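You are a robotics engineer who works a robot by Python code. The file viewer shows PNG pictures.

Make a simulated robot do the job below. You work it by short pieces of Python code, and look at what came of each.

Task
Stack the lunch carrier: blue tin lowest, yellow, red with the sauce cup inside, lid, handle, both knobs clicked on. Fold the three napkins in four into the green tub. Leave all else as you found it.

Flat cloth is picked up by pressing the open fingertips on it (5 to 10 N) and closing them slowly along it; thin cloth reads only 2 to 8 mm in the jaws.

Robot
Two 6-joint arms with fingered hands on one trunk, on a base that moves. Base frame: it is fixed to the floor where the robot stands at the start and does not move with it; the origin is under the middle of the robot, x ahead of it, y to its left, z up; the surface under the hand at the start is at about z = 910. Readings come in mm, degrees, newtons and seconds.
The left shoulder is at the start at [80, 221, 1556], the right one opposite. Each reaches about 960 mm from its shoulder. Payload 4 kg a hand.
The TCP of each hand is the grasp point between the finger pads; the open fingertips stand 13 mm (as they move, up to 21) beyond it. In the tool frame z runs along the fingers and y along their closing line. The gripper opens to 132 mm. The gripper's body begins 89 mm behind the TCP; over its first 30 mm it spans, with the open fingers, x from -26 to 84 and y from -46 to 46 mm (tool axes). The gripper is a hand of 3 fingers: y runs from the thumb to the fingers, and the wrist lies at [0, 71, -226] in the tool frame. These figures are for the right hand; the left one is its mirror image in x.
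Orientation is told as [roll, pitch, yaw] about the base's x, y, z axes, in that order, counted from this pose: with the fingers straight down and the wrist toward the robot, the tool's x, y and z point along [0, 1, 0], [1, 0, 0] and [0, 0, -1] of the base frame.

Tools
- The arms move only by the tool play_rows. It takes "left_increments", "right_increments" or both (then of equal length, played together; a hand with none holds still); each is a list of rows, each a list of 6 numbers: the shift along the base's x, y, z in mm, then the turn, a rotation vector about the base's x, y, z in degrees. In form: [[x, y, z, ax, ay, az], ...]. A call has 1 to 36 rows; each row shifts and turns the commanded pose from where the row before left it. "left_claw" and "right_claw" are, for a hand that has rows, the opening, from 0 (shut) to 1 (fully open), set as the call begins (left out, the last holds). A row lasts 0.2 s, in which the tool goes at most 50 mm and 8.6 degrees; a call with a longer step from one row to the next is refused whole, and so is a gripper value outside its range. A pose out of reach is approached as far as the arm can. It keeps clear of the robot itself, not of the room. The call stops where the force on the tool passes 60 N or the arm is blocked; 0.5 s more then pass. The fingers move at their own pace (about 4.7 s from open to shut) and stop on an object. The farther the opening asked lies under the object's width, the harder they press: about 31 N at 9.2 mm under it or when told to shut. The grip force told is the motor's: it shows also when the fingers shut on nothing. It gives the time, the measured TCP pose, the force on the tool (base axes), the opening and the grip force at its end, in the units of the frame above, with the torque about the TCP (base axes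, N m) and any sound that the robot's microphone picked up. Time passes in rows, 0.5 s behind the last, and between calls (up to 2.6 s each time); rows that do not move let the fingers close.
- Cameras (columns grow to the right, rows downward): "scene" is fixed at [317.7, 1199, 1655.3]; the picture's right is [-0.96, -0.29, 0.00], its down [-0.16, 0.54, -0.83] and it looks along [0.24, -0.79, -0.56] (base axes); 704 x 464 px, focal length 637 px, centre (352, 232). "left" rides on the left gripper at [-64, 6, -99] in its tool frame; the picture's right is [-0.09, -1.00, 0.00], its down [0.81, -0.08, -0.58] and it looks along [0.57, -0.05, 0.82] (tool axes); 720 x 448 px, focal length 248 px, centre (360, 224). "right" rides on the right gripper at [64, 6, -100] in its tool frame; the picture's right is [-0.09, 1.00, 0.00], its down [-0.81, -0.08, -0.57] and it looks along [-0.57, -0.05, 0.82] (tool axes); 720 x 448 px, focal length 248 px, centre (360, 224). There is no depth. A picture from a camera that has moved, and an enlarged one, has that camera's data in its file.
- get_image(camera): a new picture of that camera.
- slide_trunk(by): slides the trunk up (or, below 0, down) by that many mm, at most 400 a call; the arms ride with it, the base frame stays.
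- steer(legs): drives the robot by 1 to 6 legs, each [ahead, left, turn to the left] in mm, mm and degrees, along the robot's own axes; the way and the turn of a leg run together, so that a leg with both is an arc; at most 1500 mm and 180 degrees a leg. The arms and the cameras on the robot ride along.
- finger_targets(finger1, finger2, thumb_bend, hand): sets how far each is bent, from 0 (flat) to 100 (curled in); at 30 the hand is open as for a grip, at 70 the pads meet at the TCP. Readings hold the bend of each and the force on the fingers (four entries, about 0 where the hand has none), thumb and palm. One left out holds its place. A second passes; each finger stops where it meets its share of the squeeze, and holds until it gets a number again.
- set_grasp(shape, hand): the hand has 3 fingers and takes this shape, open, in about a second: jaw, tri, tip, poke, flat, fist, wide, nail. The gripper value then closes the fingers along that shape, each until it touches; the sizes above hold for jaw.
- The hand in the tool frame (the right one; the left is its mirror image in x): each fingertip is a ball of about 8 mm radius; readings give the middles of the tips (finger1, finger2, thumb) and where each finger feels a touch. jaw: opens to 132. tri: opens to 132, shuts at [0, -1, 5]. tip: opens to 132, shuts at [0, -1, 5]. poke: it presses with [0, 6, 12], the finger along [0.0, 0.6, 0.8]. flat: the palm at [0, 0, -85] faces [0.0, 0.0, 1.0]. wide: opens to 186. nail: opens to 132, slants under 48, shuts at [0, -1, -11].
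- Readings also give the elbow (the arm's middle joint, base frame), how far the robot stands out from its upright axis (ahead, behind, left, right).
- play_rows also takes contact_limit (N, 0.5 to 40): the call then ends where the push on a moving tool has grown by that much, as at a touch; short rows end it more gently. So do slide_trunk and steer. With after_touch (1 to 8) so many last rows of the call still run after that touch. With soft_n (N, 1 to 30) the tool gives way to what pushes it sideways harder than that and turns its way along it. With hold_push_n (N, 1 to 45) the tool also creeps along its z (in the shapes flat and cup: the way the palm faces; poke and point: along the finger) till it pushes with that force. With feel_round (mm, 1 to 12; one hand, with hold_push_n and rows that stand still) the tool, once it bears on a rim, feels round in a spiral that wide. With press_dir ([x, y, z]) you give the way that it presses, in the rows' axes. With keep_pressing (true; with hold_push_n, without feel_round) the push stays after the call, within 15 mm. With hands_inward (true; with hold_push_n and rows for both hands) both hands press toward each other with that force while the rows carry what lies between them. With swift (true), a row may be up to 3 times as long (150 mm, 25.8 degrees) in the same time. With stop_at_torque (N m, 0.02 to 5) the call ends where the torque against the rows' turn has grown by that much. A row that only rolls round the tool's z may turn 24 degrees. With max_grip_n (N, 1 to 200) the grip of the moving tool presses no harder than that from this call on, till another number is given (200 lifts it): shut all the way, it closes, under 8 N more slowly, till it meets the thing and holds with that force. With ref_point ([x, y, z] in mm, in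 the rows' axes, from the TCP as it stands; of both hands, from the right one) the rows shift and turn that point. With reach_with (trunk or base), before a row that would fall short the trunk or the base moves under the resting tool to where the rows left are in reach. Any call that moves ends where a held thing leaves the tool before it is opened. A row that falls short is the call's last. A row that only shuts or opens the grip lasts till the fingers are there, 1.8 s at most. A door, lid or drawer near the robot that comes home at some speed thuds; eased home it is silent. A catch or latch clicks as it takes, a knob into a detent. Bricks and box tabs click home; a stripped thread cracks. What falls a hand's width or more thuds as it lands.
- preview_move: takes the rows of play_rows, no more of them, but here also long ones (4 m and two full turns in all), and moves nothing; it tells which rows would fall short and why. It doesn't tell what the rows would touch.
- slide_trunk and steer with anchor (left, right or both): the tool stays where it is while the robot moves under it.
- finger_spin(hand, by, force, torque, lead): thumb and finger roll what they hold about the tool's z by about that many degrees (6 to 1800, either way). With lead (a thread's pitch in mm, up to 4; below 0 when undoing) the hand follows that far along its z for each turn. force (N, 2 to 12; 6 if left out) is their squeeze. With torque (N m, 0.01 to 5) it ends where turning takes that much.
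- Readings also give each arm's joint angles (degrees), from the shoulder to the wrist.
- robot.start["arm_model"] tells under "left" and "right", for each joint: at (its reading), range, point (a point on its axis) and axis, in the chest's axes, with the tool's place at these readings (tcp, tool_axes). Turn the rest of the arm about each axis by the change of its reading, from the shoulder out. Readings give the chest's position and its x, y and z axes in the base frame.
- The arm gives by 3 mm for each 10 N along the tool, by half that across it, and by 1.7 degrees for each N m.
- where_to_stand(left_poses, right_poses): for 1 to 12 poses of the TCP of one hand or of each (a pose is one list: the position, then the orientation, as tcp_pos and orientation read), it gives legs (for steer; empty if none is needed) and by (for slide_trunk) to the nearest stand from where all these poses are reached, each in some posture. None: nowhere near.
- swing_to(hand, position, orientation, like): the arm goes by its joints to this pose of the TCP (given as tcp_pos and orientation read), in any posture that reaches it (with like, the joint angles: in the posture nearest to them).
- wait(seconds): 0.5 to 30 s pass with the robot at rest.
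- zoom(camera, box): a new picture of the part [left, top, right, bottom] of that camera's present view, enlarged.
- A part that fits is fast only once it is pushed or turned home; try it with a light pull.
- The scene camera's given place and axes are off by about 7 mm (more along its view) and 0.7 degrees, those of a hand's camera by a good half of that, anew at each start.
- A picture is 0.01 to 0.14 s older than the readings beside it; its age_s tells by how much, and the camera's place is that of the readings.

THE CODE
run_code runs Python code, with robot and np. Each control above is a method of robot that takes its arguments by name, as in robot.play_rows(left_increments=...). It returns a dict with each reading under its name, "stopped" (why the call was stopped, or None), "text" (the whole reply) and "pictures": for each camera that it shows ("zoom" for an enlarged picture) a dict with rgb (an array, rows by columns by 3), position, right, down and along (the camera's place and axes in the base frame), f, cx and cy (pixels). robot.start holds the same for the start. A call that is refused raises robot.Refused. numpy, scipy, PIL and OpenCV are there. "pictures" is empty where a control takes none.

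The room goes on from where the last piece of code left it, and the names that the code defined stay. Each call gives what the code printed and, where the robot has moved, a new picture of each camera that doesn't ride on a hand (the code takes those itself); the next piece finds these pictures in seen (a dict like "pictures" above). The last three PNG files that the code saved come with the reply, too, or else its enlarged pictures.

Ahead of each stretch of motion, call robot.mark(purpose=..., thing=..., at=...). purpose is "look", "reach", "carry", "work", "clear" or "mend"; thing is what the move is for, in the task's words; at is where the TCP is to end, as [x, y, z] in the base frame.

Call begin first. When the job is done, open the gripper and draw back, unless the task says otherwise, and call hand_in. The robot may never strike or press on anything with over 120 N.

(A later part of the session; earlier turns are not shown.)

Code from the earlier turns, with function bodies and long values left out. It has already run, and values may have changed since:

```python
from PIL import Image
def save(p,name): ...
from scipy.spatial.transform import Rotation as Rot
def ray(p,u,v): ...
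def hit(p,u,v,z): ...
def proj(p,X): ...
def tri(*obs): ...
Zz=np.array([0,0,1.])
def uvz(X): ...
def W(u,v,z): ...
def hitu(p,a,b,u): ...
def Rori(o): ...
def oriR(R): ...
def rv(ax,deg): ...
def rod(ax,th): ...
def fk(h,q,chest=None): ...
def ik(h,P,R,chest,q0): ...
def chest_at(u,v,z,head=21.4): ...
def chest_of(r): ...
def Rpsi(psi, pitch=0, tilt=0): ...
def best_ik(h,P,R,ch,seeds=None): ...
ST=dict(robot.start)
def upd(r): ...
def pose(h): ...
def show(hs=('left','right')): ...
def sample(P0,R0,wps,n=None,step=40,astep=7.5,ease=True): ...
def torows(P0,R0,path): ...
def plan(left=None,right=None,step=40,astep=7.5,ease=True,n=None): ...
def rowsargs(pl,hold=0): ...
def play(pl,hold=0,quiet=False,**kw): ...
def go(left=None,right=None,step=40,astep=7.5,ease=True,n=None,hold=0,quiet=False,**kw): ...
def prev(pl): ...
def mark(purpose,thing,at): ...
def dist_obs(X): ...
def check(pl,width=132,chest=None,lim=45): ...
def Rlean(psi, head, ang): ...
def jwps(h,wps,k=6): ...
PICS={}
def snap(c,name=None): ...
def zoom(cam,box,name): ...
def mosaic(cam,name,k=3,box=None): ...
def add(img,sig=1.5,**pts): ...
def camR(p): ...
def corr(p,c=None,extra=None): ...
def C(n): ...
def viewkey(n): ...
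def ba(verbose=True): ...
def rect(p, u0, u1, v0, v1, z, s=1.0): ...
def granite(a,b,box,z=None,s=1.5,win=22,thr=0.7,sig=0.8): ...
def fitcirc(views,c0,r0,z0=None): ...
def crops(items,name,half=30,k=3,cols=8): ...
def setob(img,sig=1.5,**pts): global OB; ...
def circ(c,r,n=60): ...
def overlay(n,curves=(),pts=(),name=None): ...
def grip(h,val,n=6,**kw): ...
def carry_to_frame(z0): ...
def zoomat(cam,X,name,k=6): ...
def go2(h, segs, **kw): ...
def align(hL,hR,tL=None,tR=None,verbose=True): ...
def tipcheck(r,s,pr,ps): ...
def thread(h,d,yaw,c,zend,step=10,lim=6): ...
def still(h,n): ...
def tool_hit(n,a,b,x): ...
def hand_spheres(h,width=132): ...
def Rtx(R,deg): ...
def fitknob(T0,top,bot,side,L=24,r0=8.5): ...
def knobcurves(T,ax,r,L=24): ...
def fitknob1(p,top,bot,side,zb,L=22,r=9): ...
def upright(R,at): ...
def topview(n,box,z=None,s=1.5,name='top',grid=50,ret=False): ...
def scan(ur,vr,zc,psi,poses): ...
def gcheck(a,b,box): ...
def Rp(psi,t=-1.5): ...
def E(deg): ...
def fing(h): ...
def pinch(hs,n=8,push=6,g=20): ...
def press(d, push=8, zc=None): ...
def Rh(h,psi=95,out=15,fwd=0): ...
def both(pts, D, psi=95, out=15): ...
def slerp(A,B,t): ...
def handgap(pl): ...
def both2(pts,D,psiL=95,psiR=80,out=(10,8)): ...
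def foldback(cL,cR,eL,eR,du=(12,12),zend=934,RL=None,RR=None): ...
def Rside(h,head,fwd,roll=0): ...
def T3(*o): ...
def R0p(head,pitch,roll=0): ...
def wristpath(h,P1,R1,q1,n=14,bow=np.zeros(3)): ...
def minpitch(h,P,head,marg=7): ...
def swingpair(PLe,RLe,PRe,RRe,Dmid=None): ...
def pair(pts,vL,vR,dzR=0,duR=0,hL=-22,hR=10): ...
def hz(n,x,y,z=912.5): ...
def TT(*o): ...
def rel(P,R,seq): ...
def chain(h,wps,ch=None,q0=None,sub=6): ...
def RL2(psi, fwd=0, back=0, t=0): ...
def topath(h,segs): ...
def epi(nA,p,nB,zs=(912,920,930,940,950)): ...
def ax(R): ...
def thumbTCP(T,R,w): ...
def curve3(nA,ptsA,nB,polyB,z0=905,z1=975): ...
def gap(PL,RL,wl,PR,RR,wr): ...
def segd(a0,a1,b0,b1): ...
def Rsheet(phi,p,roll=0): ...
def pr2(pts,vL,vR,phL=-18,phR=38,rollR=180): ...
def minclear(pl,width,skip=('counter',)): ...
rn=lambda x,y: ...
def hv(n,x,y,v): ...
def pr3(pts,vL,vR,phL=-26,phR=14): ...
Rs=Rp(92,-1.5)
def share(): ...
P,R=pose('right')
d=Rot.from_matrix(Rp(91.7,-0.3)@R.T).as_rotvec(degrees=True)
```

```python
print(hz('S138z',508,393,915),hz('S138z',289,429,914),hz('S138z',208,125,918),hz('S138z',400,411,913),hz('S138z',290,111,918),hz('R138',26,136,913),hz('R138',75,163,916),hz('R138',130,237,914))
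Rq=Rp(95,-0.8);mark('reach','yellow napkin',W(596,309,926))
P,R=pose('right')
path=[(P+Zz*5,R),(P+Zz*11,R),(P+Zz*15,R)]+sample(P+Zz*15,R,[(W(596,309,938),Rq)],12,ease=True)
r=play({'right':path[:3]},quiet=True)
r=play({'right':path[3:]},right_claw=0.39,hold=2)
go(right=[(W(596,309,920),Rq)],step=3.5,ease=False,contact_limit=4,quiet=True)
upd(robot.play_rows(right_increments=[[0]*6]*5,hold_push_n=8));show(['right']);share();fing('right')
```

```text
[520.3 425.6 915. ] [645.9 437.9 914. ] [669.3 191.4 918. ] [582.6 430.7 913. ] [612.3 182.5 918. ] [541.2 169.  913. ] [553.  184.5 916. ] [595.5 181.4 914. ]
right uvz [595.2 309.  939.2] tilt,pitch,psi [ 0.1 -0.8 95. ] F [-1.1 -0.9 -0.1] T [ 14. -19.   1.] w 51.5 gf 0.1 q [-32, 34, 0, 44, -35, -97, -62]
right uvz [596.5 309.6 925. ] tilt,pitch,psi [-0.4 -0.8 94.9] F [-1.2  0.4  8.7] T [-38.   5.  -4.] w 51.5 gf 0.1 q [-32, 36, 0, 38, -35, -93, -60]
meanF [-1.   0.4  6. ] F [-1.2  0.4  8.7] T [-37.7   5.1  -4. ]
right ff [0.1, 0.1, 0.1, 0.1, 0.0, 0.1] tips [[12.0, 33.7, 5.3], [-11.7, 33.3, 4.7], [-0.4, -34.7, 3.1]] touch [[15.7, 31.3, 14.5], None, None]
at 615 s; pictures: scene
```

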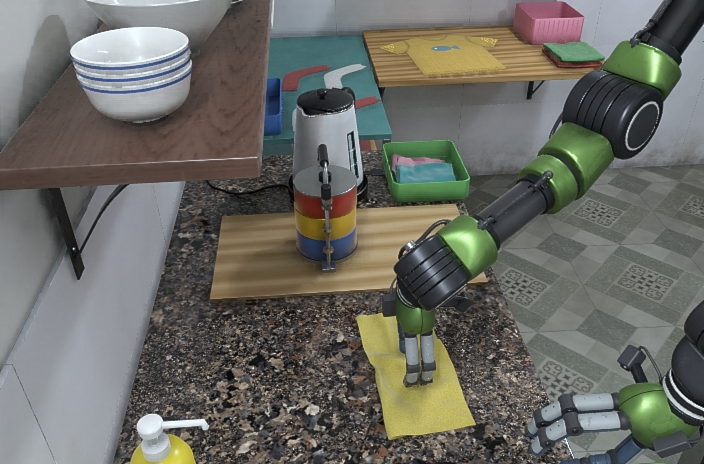

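```python
P,R=pose('right');d=R[:,0]*0.8
upd(robot.play_rows(right_increments=[[0,0,0,*d]]+[[0]*6]*3,hold_push_n=8));show(['right']);share()
```

```text
right uvz [596.7 309.4 925.3] tilt,pitch,psi [-0.3 -0.1 94.9] F [0.3 0.6 6.6] T [-11.   7.  -1.] w 50.5 gf 0.1 q [-32, 36, 0, 38, -35, -93, -60]
meanF [-0.6  0.3  7.7] F [0.3 0.6 6.6] T [-11.4   6.6  -1. ]
at 616 s; pictures: scene
```

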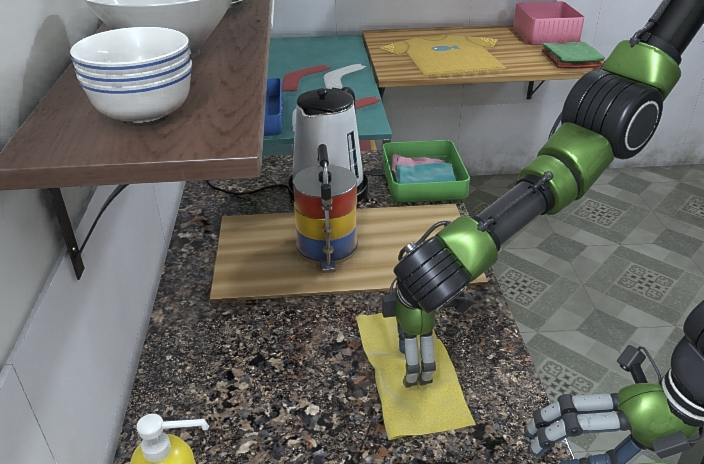

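```python
show(['right'])
```

```text
right uvz [596.7 309.4 925.3] tilt,pitch,psi [-0.3 -0.1 94.9] F [0.3 0.6 6.6] T [-11.   7.  -1.] w 50.5 gf 0.1 q [-32, 36, 0, 38, -35, -93, -60]
at 616 s; pictures: none, as the robot has not moved
```

```python
mark('work','yellow napkin',W(596.7,309.4,925))
pinch(['right'],n=13,push=8,g=10)
snap('right','y2p'); snap('scene','y2ps')
topview('y2ps',(490,690,170,470),z=915,s=2.2)
```

```text
right uvz [596.8 309.4 924.9] tilt,pitch,psi [-0.3 -0.2 94.9] F [-0.1 -1.1  9.3] T [-11.   3.   1.] w 0.0 gf 10.0 q [-32, 37, 0, 37, -35, -93, -59]
right ff [0.1, 0.0, 0.0, 0.0, 0.1, 0.0] tips [[11.4, 5.9, 5.0], [-12.1, 6.0, 5.1], [-0.5, -9.4, 4.6]] touch [[15.7, 31.3, 14.5], None, None]
at 622 s; pictures: scene, y2p.png, y2ps.png, top.png
```

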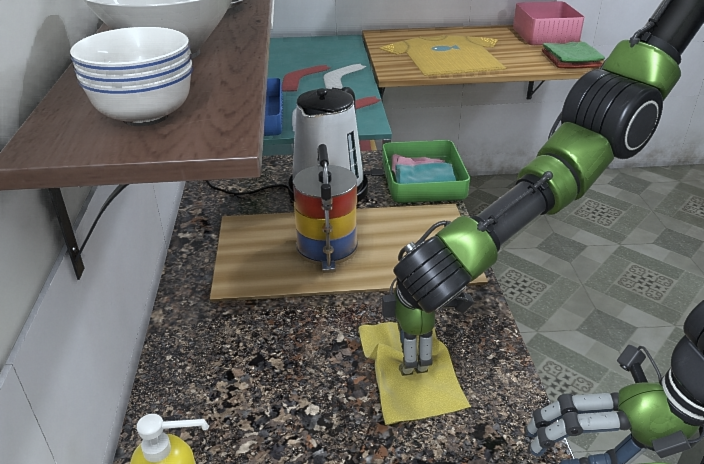

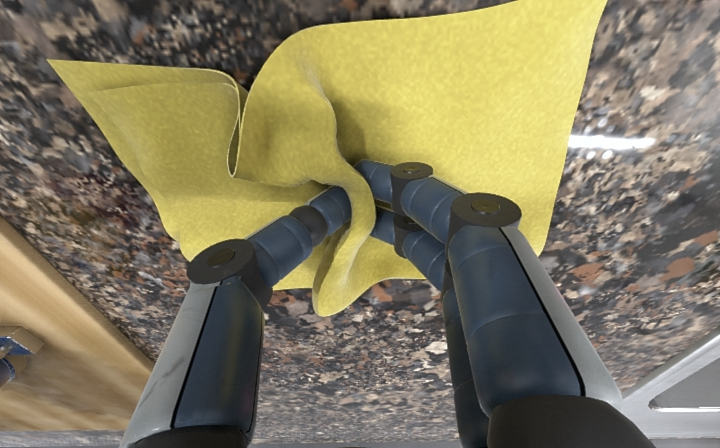

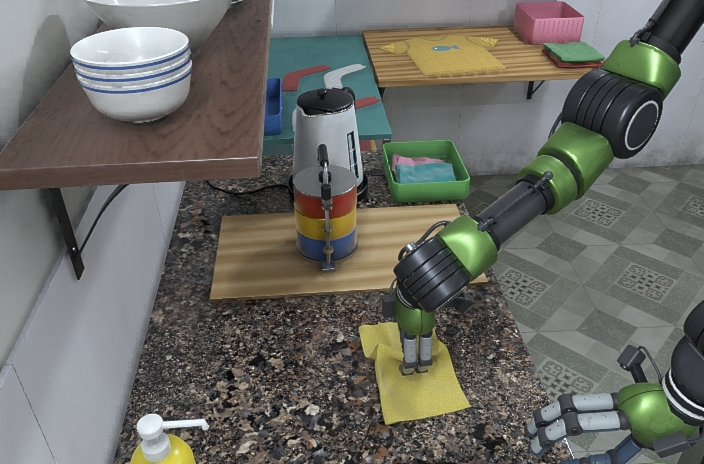

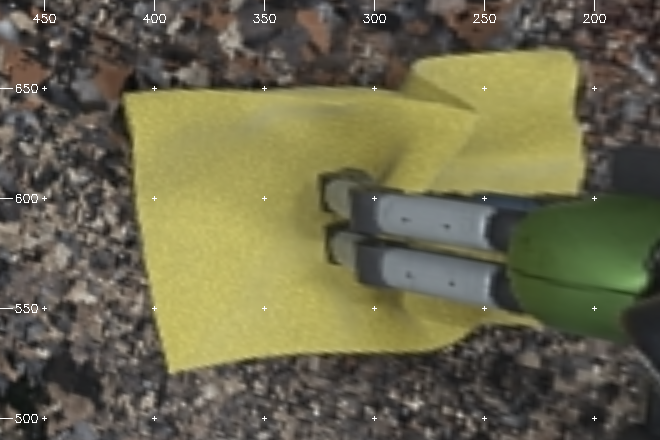

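```python
pl=plan(right=[(W(596,309,975),RL2(95,0,4,0)),(W(596,308,1020),RL2(93,2,9)),(W(594,295,1058),RL2(91,3,13))],step=13)
check(pl,0)
print([uvz(p).round().tolist() for p,_ in pl['right']])
mark('carry','yellow napkin',W(475,-312,955))
REST={'right':pl['right'][5:]}
play({'right':pl['right'][:5]});fing('right')
snap('right','y2q'); snap('scene','y2qs')
topview('y2qs',(490,690,170,470),z=915,s=2.2)
```

```text
right 12 rows; joint margin 3 err 0.0 q [-26, 26, 0, 80, -28, -112, -74] {'counter': (7, 0, 10)}
[[597.0, 309.0, 932.0], [596.0, 309.0, 944.0], [596.0, 309.0, 956.0], [596.0, 309.0, 968.0], [596.0, 309.0, 980.0], [596.0, 309.0, 993.0], [596.0, 308.0, 1005.0], [596.0, 308.0, 1017.0], [596.0, 307.0, 1029.0], [595.0, 303.0, 1041.0], [594.0, 298.0, 1052.0], [594.0, 295.0, 1058.0]]
right uvz [594.8 307.9 977.3] tilt,pitch,psi [-0.4 -4.3 94.9] F [ 0.1  0.8 -1.1] T [-13.   2.   0.] w 0.0 gf 10.4 q [-30, 30, 0, 58, -33, -103, -68]
right ff [0.1, 0.0, 0.0, 0.0, 0.0, 0.0] tips [[11.4, 5.9, 5.0], [-12.1, 6.0, 5.1], [-0.3, -7.8, 3.7]] touch [[15.7, 31.3, 14.5], None, None]
at 624 s; pictures: scene, y2q.png, y2qs.png, top.png
```

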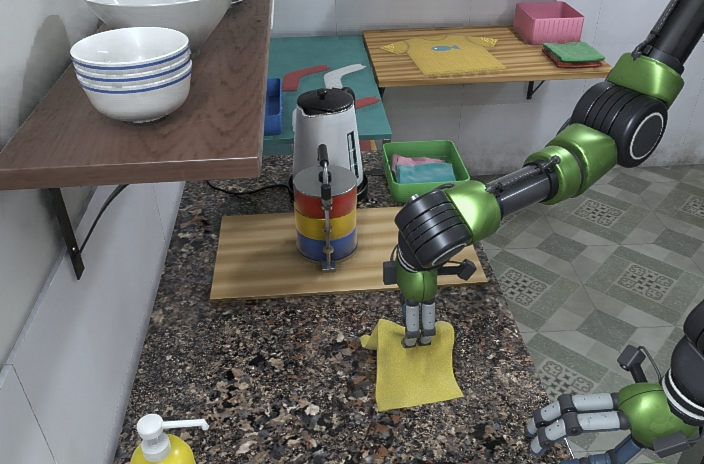

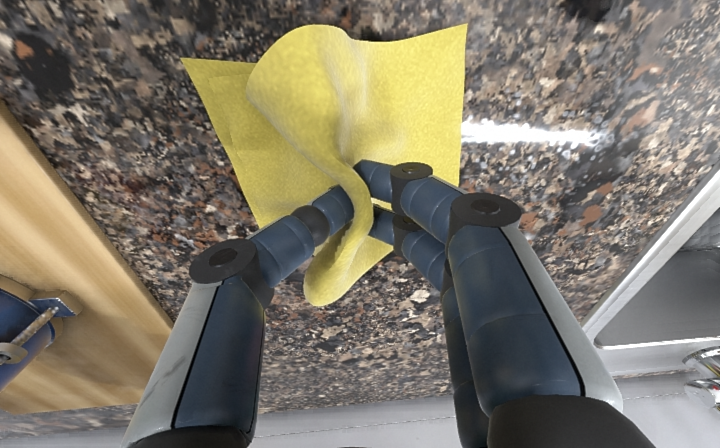

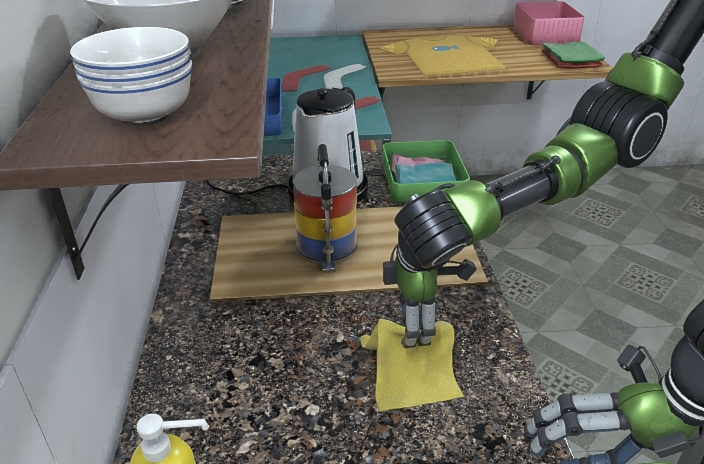

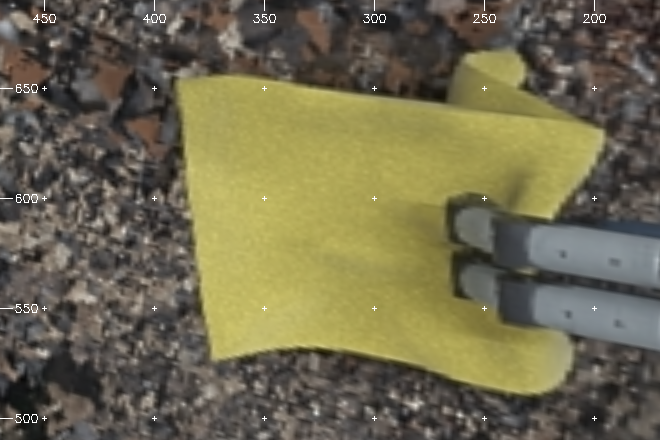

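```python
print('before',hz('y2p',48,60,913),hz('y2p',86,90,915),hz('y2p',607,0,913))
print('after',hz('y2q',181,59,913),hz('y2q',201,76,915),hz('y2q',467,23,913))
mosaic('right','y2m',2,(150,0,510,330)); save(PICS['y2m'],'x.png')
```

```text
before [540.4 197.9 913. ] [550.  207.3 915. ] [526.2 393.2 913. ]
after [539.5 221.9 913. ] [547.1 230.  915. ] [525.9 371.5 913. ]
at 624 s; pictures: x.png
```

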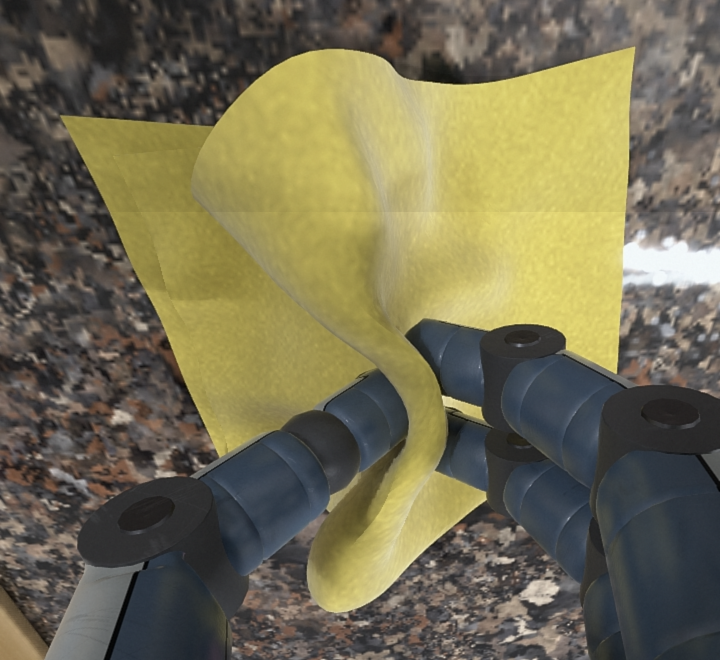

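```python
play(REST);fing('right')
snap('right','y2r'); snap('scene','y2rs')
zoomat('scene',W(594,295,990),'y2rz',4)
mosaic('right','y2m',2,(180,0,540,330)); save(PICS['y2m'],'x.png')
```

```text
right uvz [ 594.3  295.5 1057.8] tilt,pitch,psi [ -3.1 -12.9  91.8] F [-0.6  0.6 -0.4] T [-10.  -8.  -4.] w 0.0 gf 10.3 q [-26, 25, 0, 81, -28, -112, -74]
right ff [0.0, 0.0, 0.0, 0.1, 0.0, 0.1] tips [[11.4, 5.9, 5.0], [-12.1, 6.0, 5.1], [-0.3, -7.8, 3.7]] touch [[15.7, 31.3, 14.5], None, None]
at 626 s; pictures: scene, y2rs.png, y2rz.png, x.png
```

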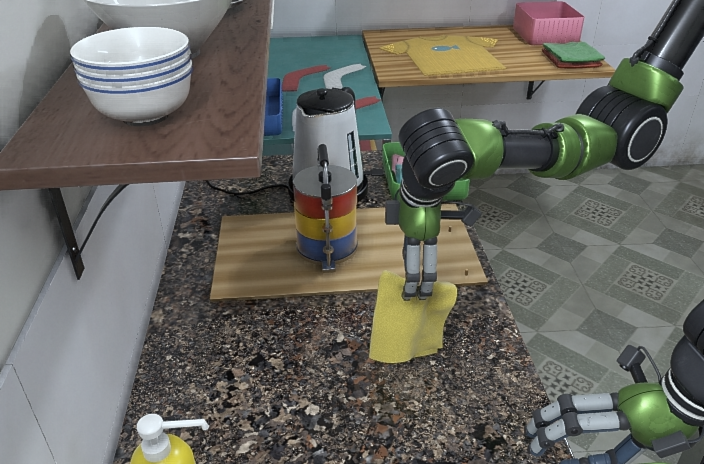

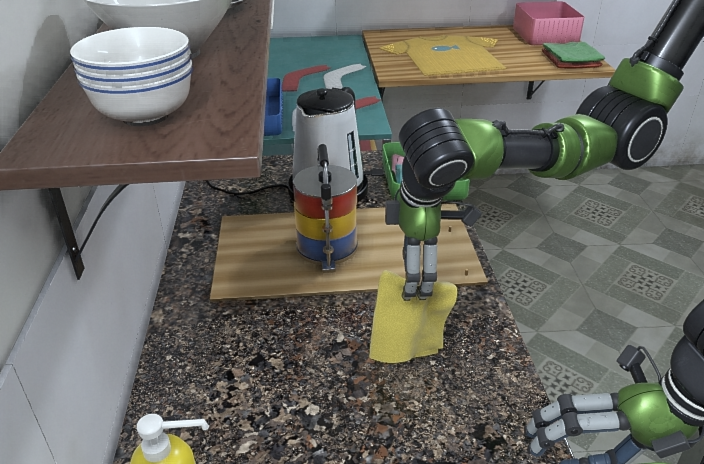

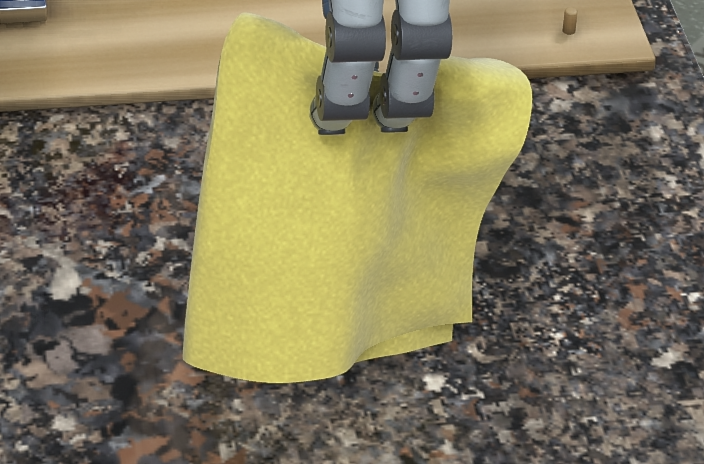

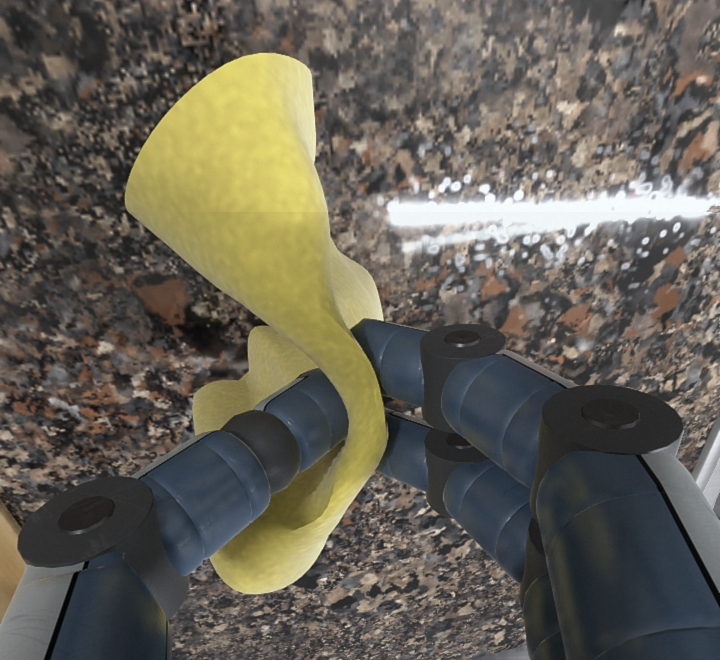

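```python
for x,y in((184,358),(270,382),(350,370),(471,321),(452,340)):
    print((x,y),[hv('y2rz',x,y,v).round().tolist() for v in (290,305,320)])
pl=go2('right',[([(W(586,255,1068),RL2(91,6,14))],22),([(W(560,140,1080),RL2(90,9,13)),(W(515,20,1083),RL2(90,7,11)),(W(482,-70,1080),RL2(90,3,10))],36),([(W(476,-125,1054),RL2(90,0,10)),(W(475,-172,1026),RL2(90,0,10))],24),([(W(475,-205,1003),RL2(90,0,10)),(W(475,-235,980),RL2(90,0,10))],17)])
check(pl,0);print(minclear(pl,0))
```

```text
(184, 358) [[656.0, 290.0, 925.0], [658.0, 305.0, 940.0], [660.0, 320.0, 956.0]]
(270, 382) [[622.0, 290.0, 908.0], [625.0, 305.0, 924.0], [627.0, 320.0, 940.0]]
(350, 370) [[591.0, 290.0, 912.0], [594.0, 305.0, 928.0], [597.0, 320.0, 944.0]]
(471, 321) [[544.0, 290.0, 935.0], [548.0, 305.0, 950.0], [552.0, 320.0, 965.0]]
(452, 340) [[551.0, 290.0, 925.0], [555.0, 305.0, 940.0], [559.0, 320.0, 956.0]]
right 22 rows; joint margin 3 err 0.0 q [37, 14, 0, 83, -24, -79, -127] {'tubN': (35, 19, 5)}
(35, 'right', 19, 'tubN')
at 626 s; pictures: none, as the robot has not moved
```

```python
mark('carry','yellow napkin',W(475,-312,955))
play(pl);fing('right')
snap('right','y2s'); snap('scene','y2ss')
zoomat('scene',W(475,-215,970),'y2sz',5)
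mosaic('right','y2m',2,(180,0,580,330)); save(PICS['y2m'],'x.png')
```

```text
right uvz [ 475.2 -234.9  979.5] tilt,pitch,psi [ -0.3 -10.4  90.1] F [-1.1  1.7 -0.4] T [-28. -14.  -3.] w 0.0 gf 10.0 q [37, 14, 0, 84, -23, -79, -127]
right ff [0.1, 0.0, 0.1, 0.1, 0.0, 0.0] tips [[11.4, 5.9, 5.0], [-12.1, 6.0, 5.1], [-0.3, -7.8, 3.7]] touch [[15.7, 31.3, 14.5], None, None]
at 633 s; pictures: scene, y2ss.png, y2sz.png, x.png
```

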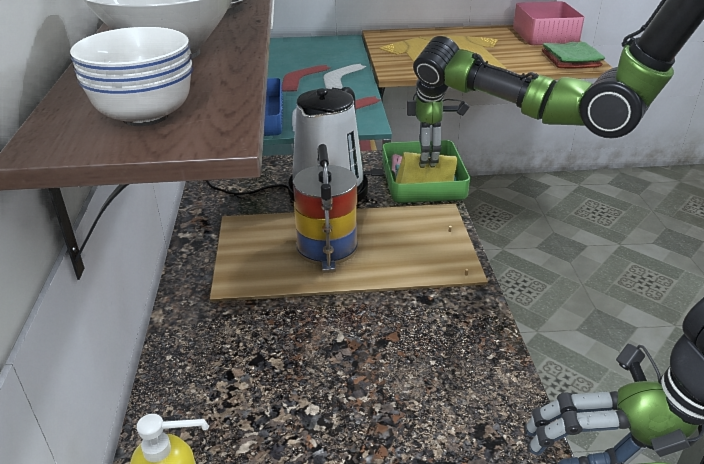

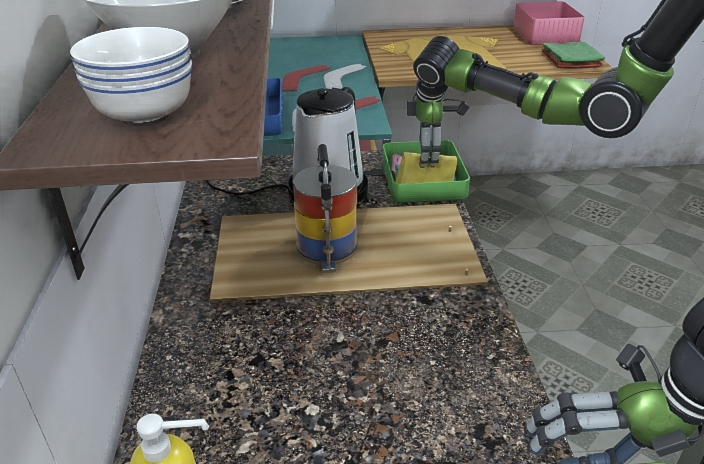

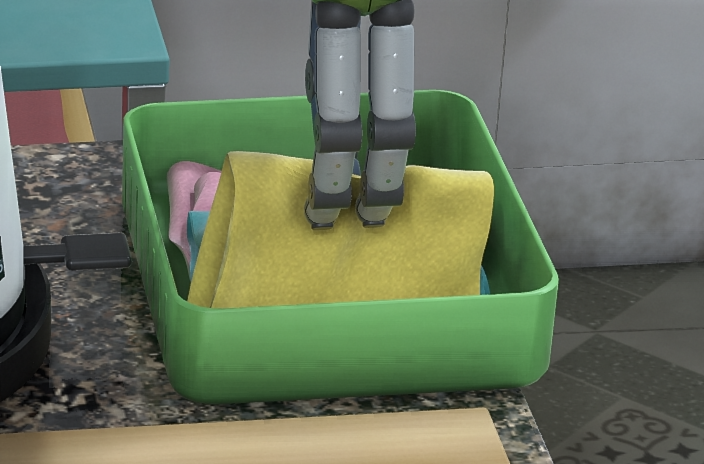

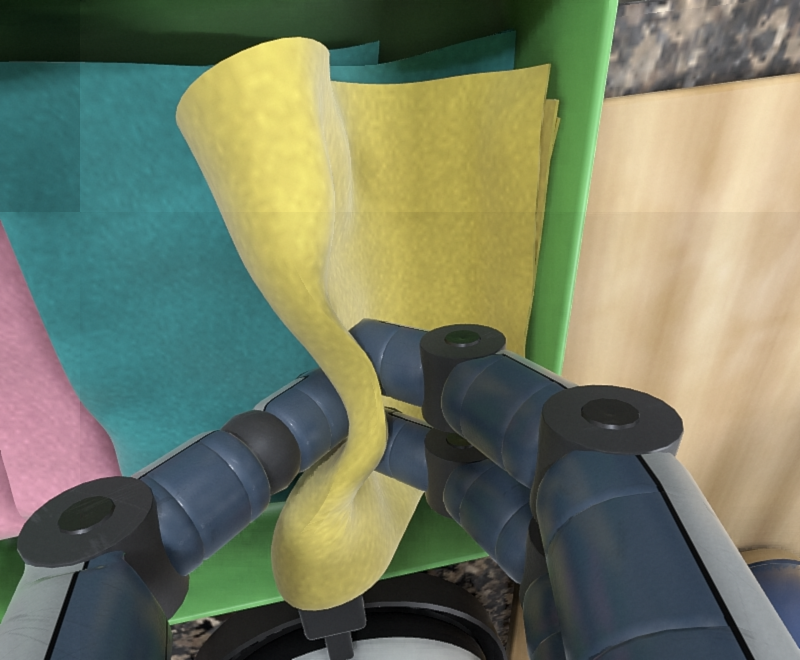

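```python
pl=go2('right',[([(W(474,-256,968),RL2(90,0,9)),(W(474,-280,959),RL2(90,0,6)),(W(474,-298,955),RL2(90,0,2))],13)])
check(pl,0);print(minclear(pl,0))
play(pl,contact_limit=5);fing('right')
snap('right','y2t'); snap('scene','y2ts')
zoomat('scene',W(475,-260,960),'y2tz',5)
mosaic('right','y2m',2,(180,0,580,330)); save(PICS['y2m'],'x.png')
```

```text
right 6 rows; joint margin 37 err 0.0 q [39, 17, 0, 74, -31, -68, -124] {'counter': (30, 5, 10), 'tubF': (34, 5, 11)}
(34, 'right', 5, 'tubF')
right uvz [ 474.6 -297.7  955.2] tilt,pitch,psi [ 0.2 -2.  90.1] F [0.2 0.  0.2] T [2. 5. 1.] w 0.0 gf 10.4 q [40, 17, 0, 74, -31, -68, -124]
right ff [0.1, 0.0, 0.0, 0.0, 0.0, 0.0] tips [[11.4, 5.9, 5.0], [-12.1, 6.0, 5.1], [-0.3, -7.8, 3.7]] touch [[15.7, 31.3, 14.5], None, None]
at 639 s; pictures: scene, y2ts.png, y2tz.png, x.png
```

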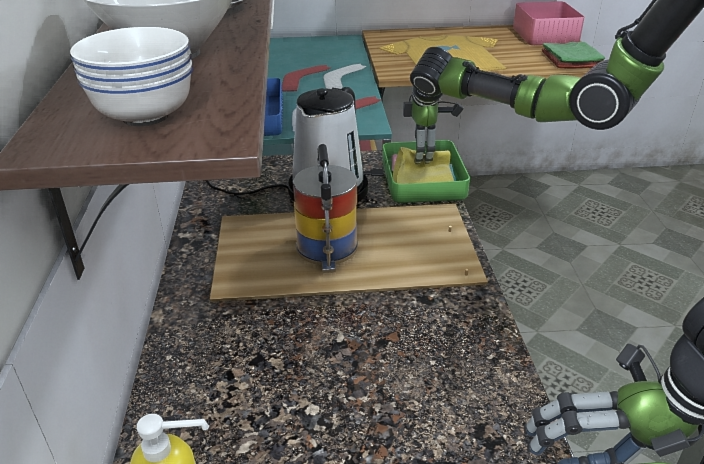

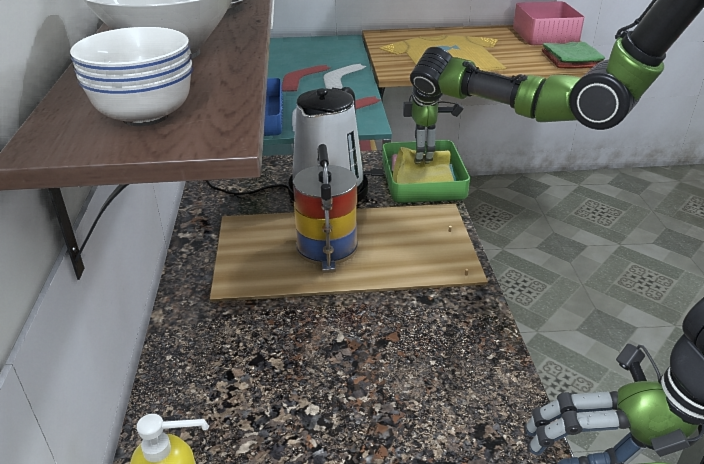

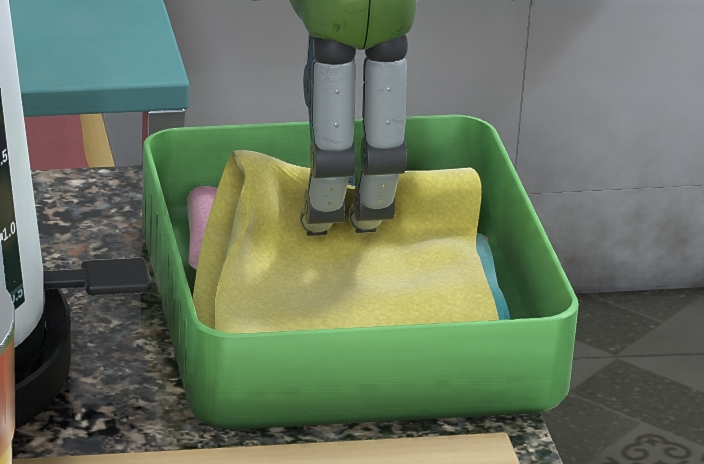

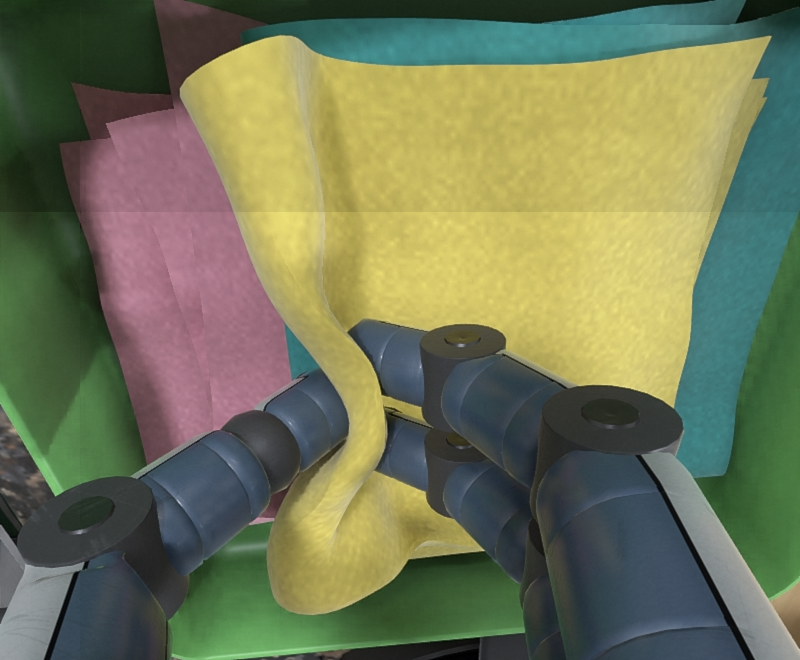

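```python
pl=go2('right',[([(W(474,-302,951),RL2(90,0,-4)),(W(474,-313,952),RL2(90,0,-8))],3.6),([(W(475,-324,970),RL2(90,0,-8))],7),([(W(476,-316,1000),RL2(90,0,-5)),(W(478,-275,1035),RL2(90,0,0))],20)])
check(pl,17);print(minclear(pl,17))
print([uvz(p).round().tolist() for p,_ in pl['right']])
```

```text
right 14 rows; joint margin 35 err 0.0 q [36, 15, 0, 90, -32, -80, -128] {'counter': (24, 2, 0), 'tubF': (18, 8, 10)}
(18, 'right', 8, 'tubF')
[[474.0, -300.0, 952.0], [474.0, -303.0, 951.0], [474.0, -306.0, 951.0], [474.0, -310.0, 951.0], [474.0, -313.0, 952.0], [474.0, -316.0, 956.0], [474.0, -318.0, 961.0], [475.0, -321.0, 965.0], [475.0, -324.0, 970.0], [475.0, -321.0, 987.0], [476.0, -314.0, 1003.0], [477.0, -304.0, 1017.0], [477.0, -290.0, 1027.0], [478.0, -275.0, 1035.0]]
at 639 s; pictures: none, as the robot has not moved
```

```python
mark('clear','yellow napkin',W(478,-275,1035))
play(pl,right_claw=0.125);fing('right')
snap('right','y2u'); snap('scene','y2us')
zoomat('scene',W(475,-260,950),'y2uz',5)
mosaic('right','y2m',2,(180,0,580,330)); save(PICS['y2m'],'x.png')
topview('y2m',(380,570,-380,-160),z=938,s=3.5)
```

```text
right uvz [ 476.8 -274.7 1035.2] tilt,pitch,psi [-0.2  0.3 90. ] F [ 0.7 -1.3 -0.1] T [20.  8. -2.] w 15.8 gf 0.1 q [36, 14, 0, 91, -32, -80, -128]
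right ff [0.0, 0.0, 0.0, 0.1, 0.1, 0.0] tips [[12.1, 15.8, 5.0], [-12.5, 16.2, 4.7], [0.9, -17.5, 4.1]] touch [[15.7, 31.3, 14.5], None, None]
at 642 s; pictures: scene, y2uz.png, x.png, top.png
```

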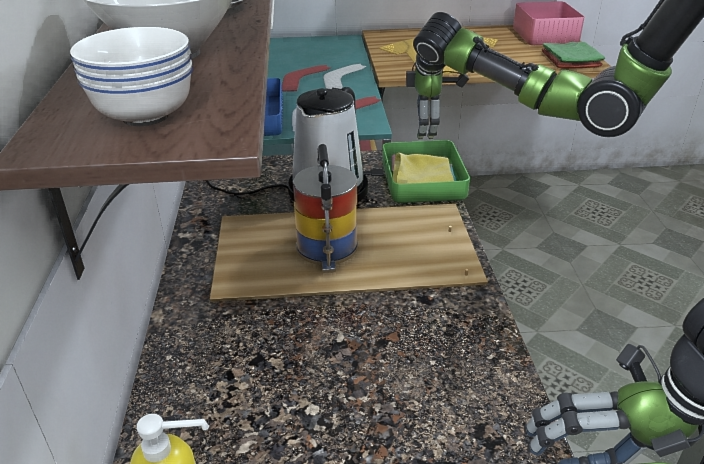

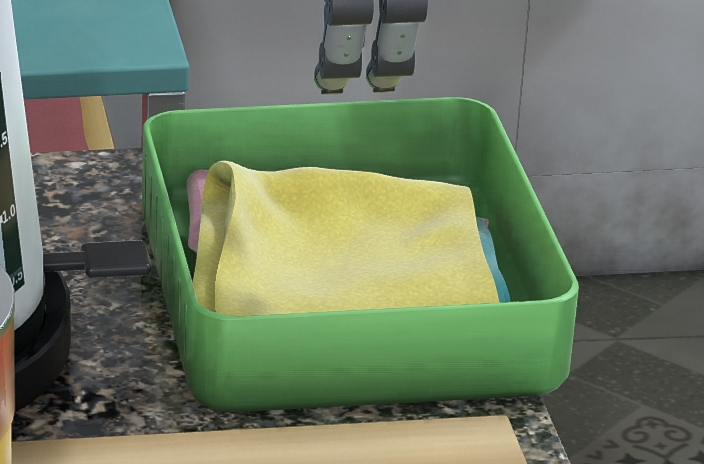

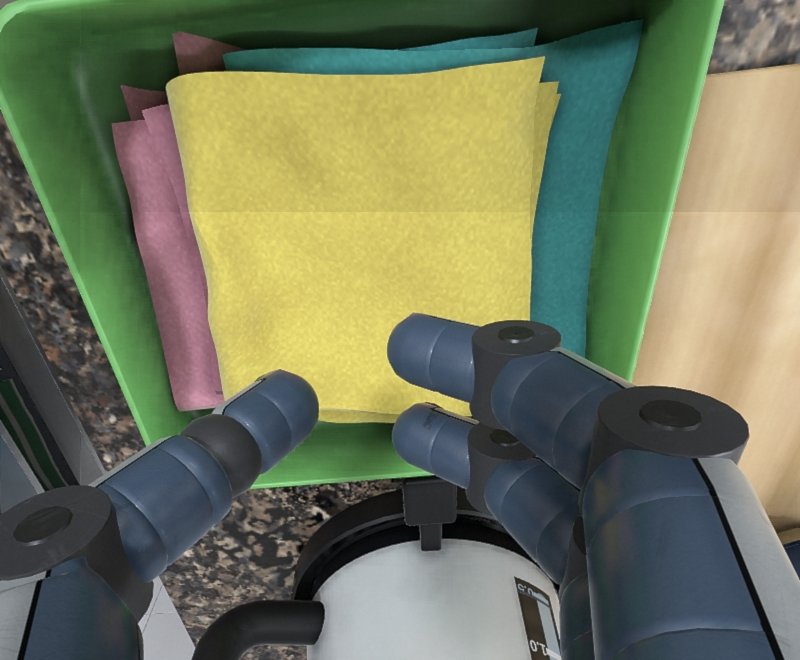

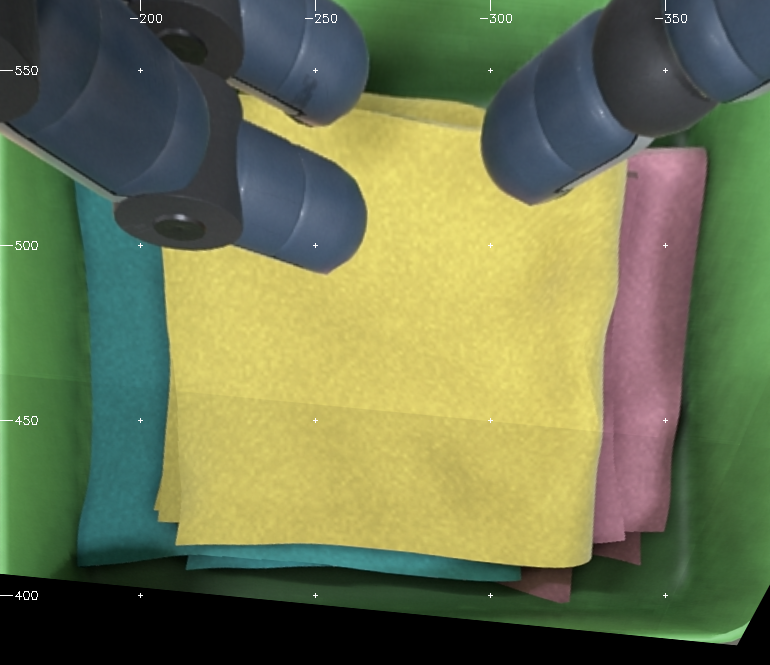

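```python
pl=plan(right=[(W(455,-235,1085),RL2(86,0,0)),(W(390,-150,1140),RL2(75,0,0))],step=14)
check(pl,132);print(minclear(pl,132),len(pl['right']))
show(['left'])
P,R=pose('left');print(minclear({'left':[(P,R)]},132,skip=()))
```

```text
right 15 rows; joint margin 4 err 0.0 q [27, 3, 0, 125, -42, -111, -124] {}
(69, 'right', 0, 'tubN') 15
left uvz [ 480.1  568.7 1040.8] tilt,pitch,psi [ -7.5 -52.   -0.4] F [-4.4  1.1  3.1] T [-10. -11. -14.] w 54.8 gf 0.0 q [18, -19, 0, 122, 9, -93, -22]
(59, 'left', 0, 'counter')
at 642 s; pictures: none, as the robot has not moved
```

```python
for e,R in ((W(400,-200,1130),RL2(88,18,0)),(W(400,-240,1130),RL2(88,15,0)),(W(400,-260,1130),RL2(90,15,0))):
    pl=plan(right=[((pose('right')[0]+e)/2+np.array([0,0,12]),RL2(89,6,0)),(e,R)],step=10)
    check(pl,132);print(minclear(pl,132),len(pl['right']))
```

```text
right 16 rows; joint margin 19 err 0.0 q [41, -4, 0, 128, -20, -86, -129] {}
(68, 'right', 0, 'tubF') 16
right 14 rows; joint margin 24 err 0.0 q [45, 1, 0, 123, -19, -87, -133] {}
(68, 'right', 0, 'tubF') 14
right 14 rows; joint margin 26 err 0.0 q [47, 3, 0, 121, -17, -85, -137] {}
(68, 'right', 0, 'tubF') 14
at 642 s; pictures: none, as the robot has not moved
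```

```python
e=W(400,-240,1130)
pl=plan(right=[((pose('right')[0]+e)/2+np.array([0,0,12]),RL2(89,6,0)),(e,RL2(88,15,0))],step=10)
a=rowsargs(pl,0); n=len(a['right_increments'])
mark('clear','napkins in the green tub',e)
upd(robot.play_rows(right_increments=a['right_increments'],left_increments=[[0]*6]*n,right_claw=1,left_claw=1,max_grip_n=200));show()
snap('right','fin_r'); p=snap('scene','fin_s')
zoomat('scene',W(475,-260,950),'fin_tub',5)
zoomat('scene',W(708,-14,1020),'fin_car',3)
s0=robot.start['pictures']['scene']['rgb']
Image.fromarray(np.vstack([s0,p['rgb']])).resize((1056,1392),Image.LANCZOS).save('cmp.png')
```

```text
left uvz [ 479.8  570.4 1040.3] tilt,pitch,psi [ -7.5 -52.   -0.4] F [-4.6  0.9  3.5] T [ -7.  -9. -11.] w 129.8 gf 0.1 q [18, -19, 0, 122, 9, -93, -22]
right uvz [ 401.  -239.9 1129.7] tilt,pitch,psi [-14.8  -0.7  87.9] F [ 1.5 -1.2  0.4] T [22. 24.  3.] w 131.0 gf 0.2 q [45, 1, 0, 123, -19, -87, -134]
at 646 s; pictures: scene, fin_tub.png, fin_car.png, cmp.png
```

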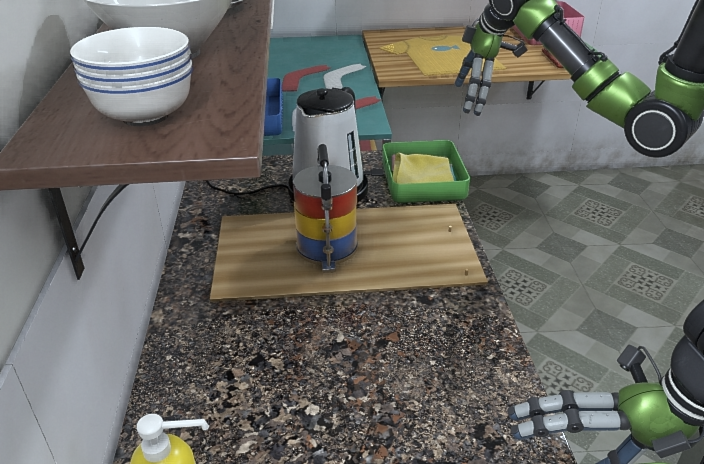

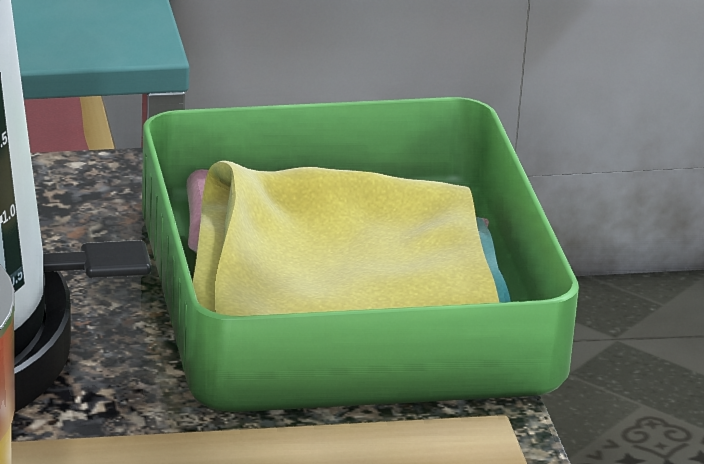

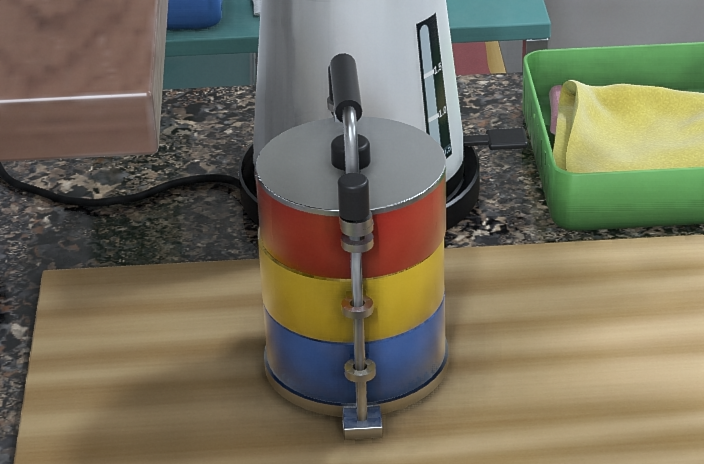

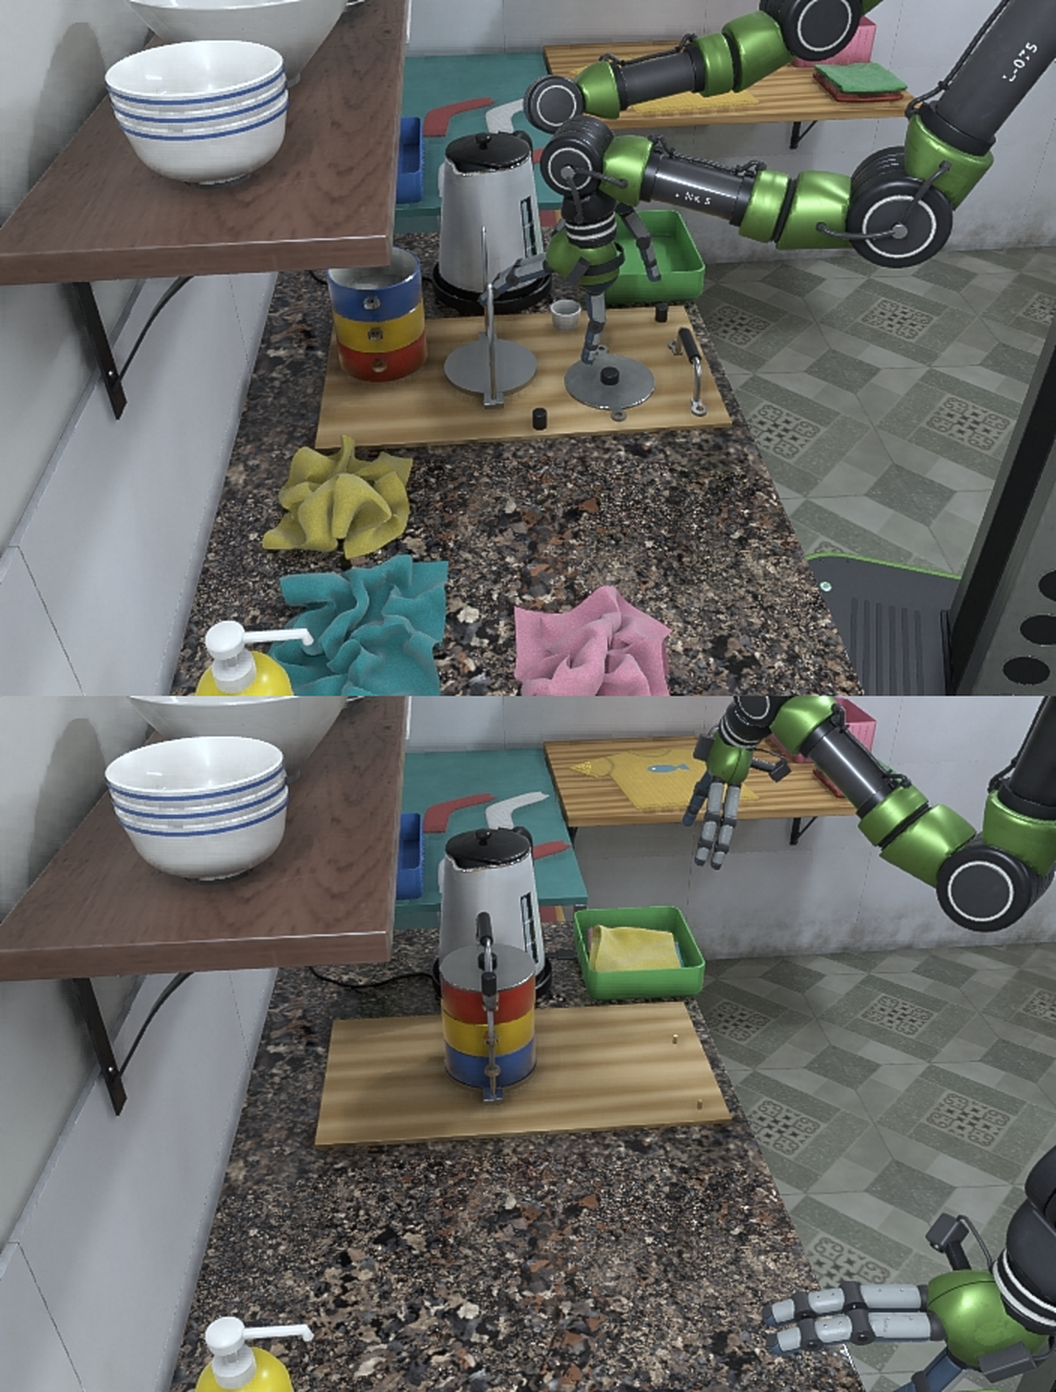

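```python
save(PICS['fin_r'],'fr.png')
zoomat('right',W(475,-270,935),'fin_rt',2.2)
zoomat('right',W(708,-14,1050),'fin_rc',2.5)
```

```text
at 646 s; pictures: fr.png, fin_rt.png, fin_rc.png
```

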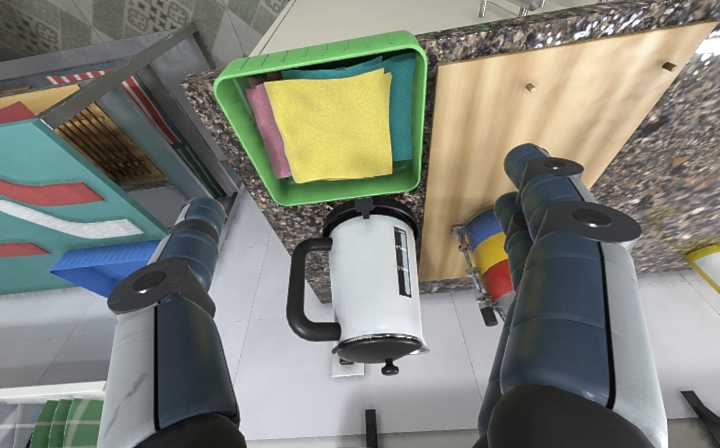

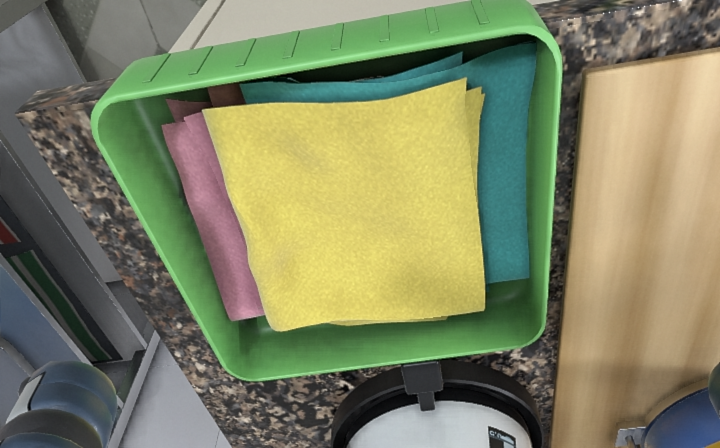

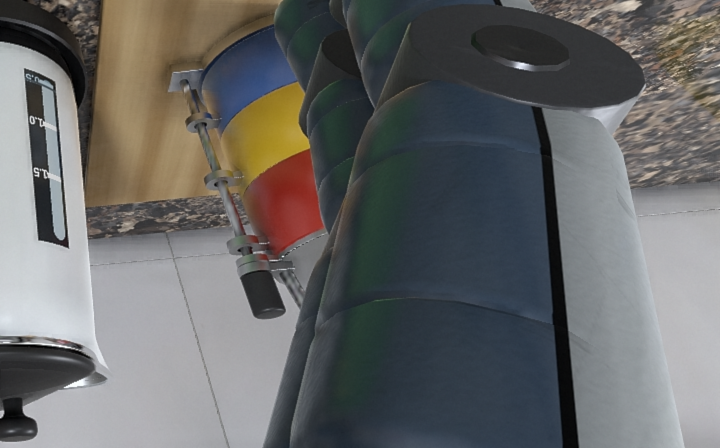

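Request:
hand_in()

```text
Handed in.
```

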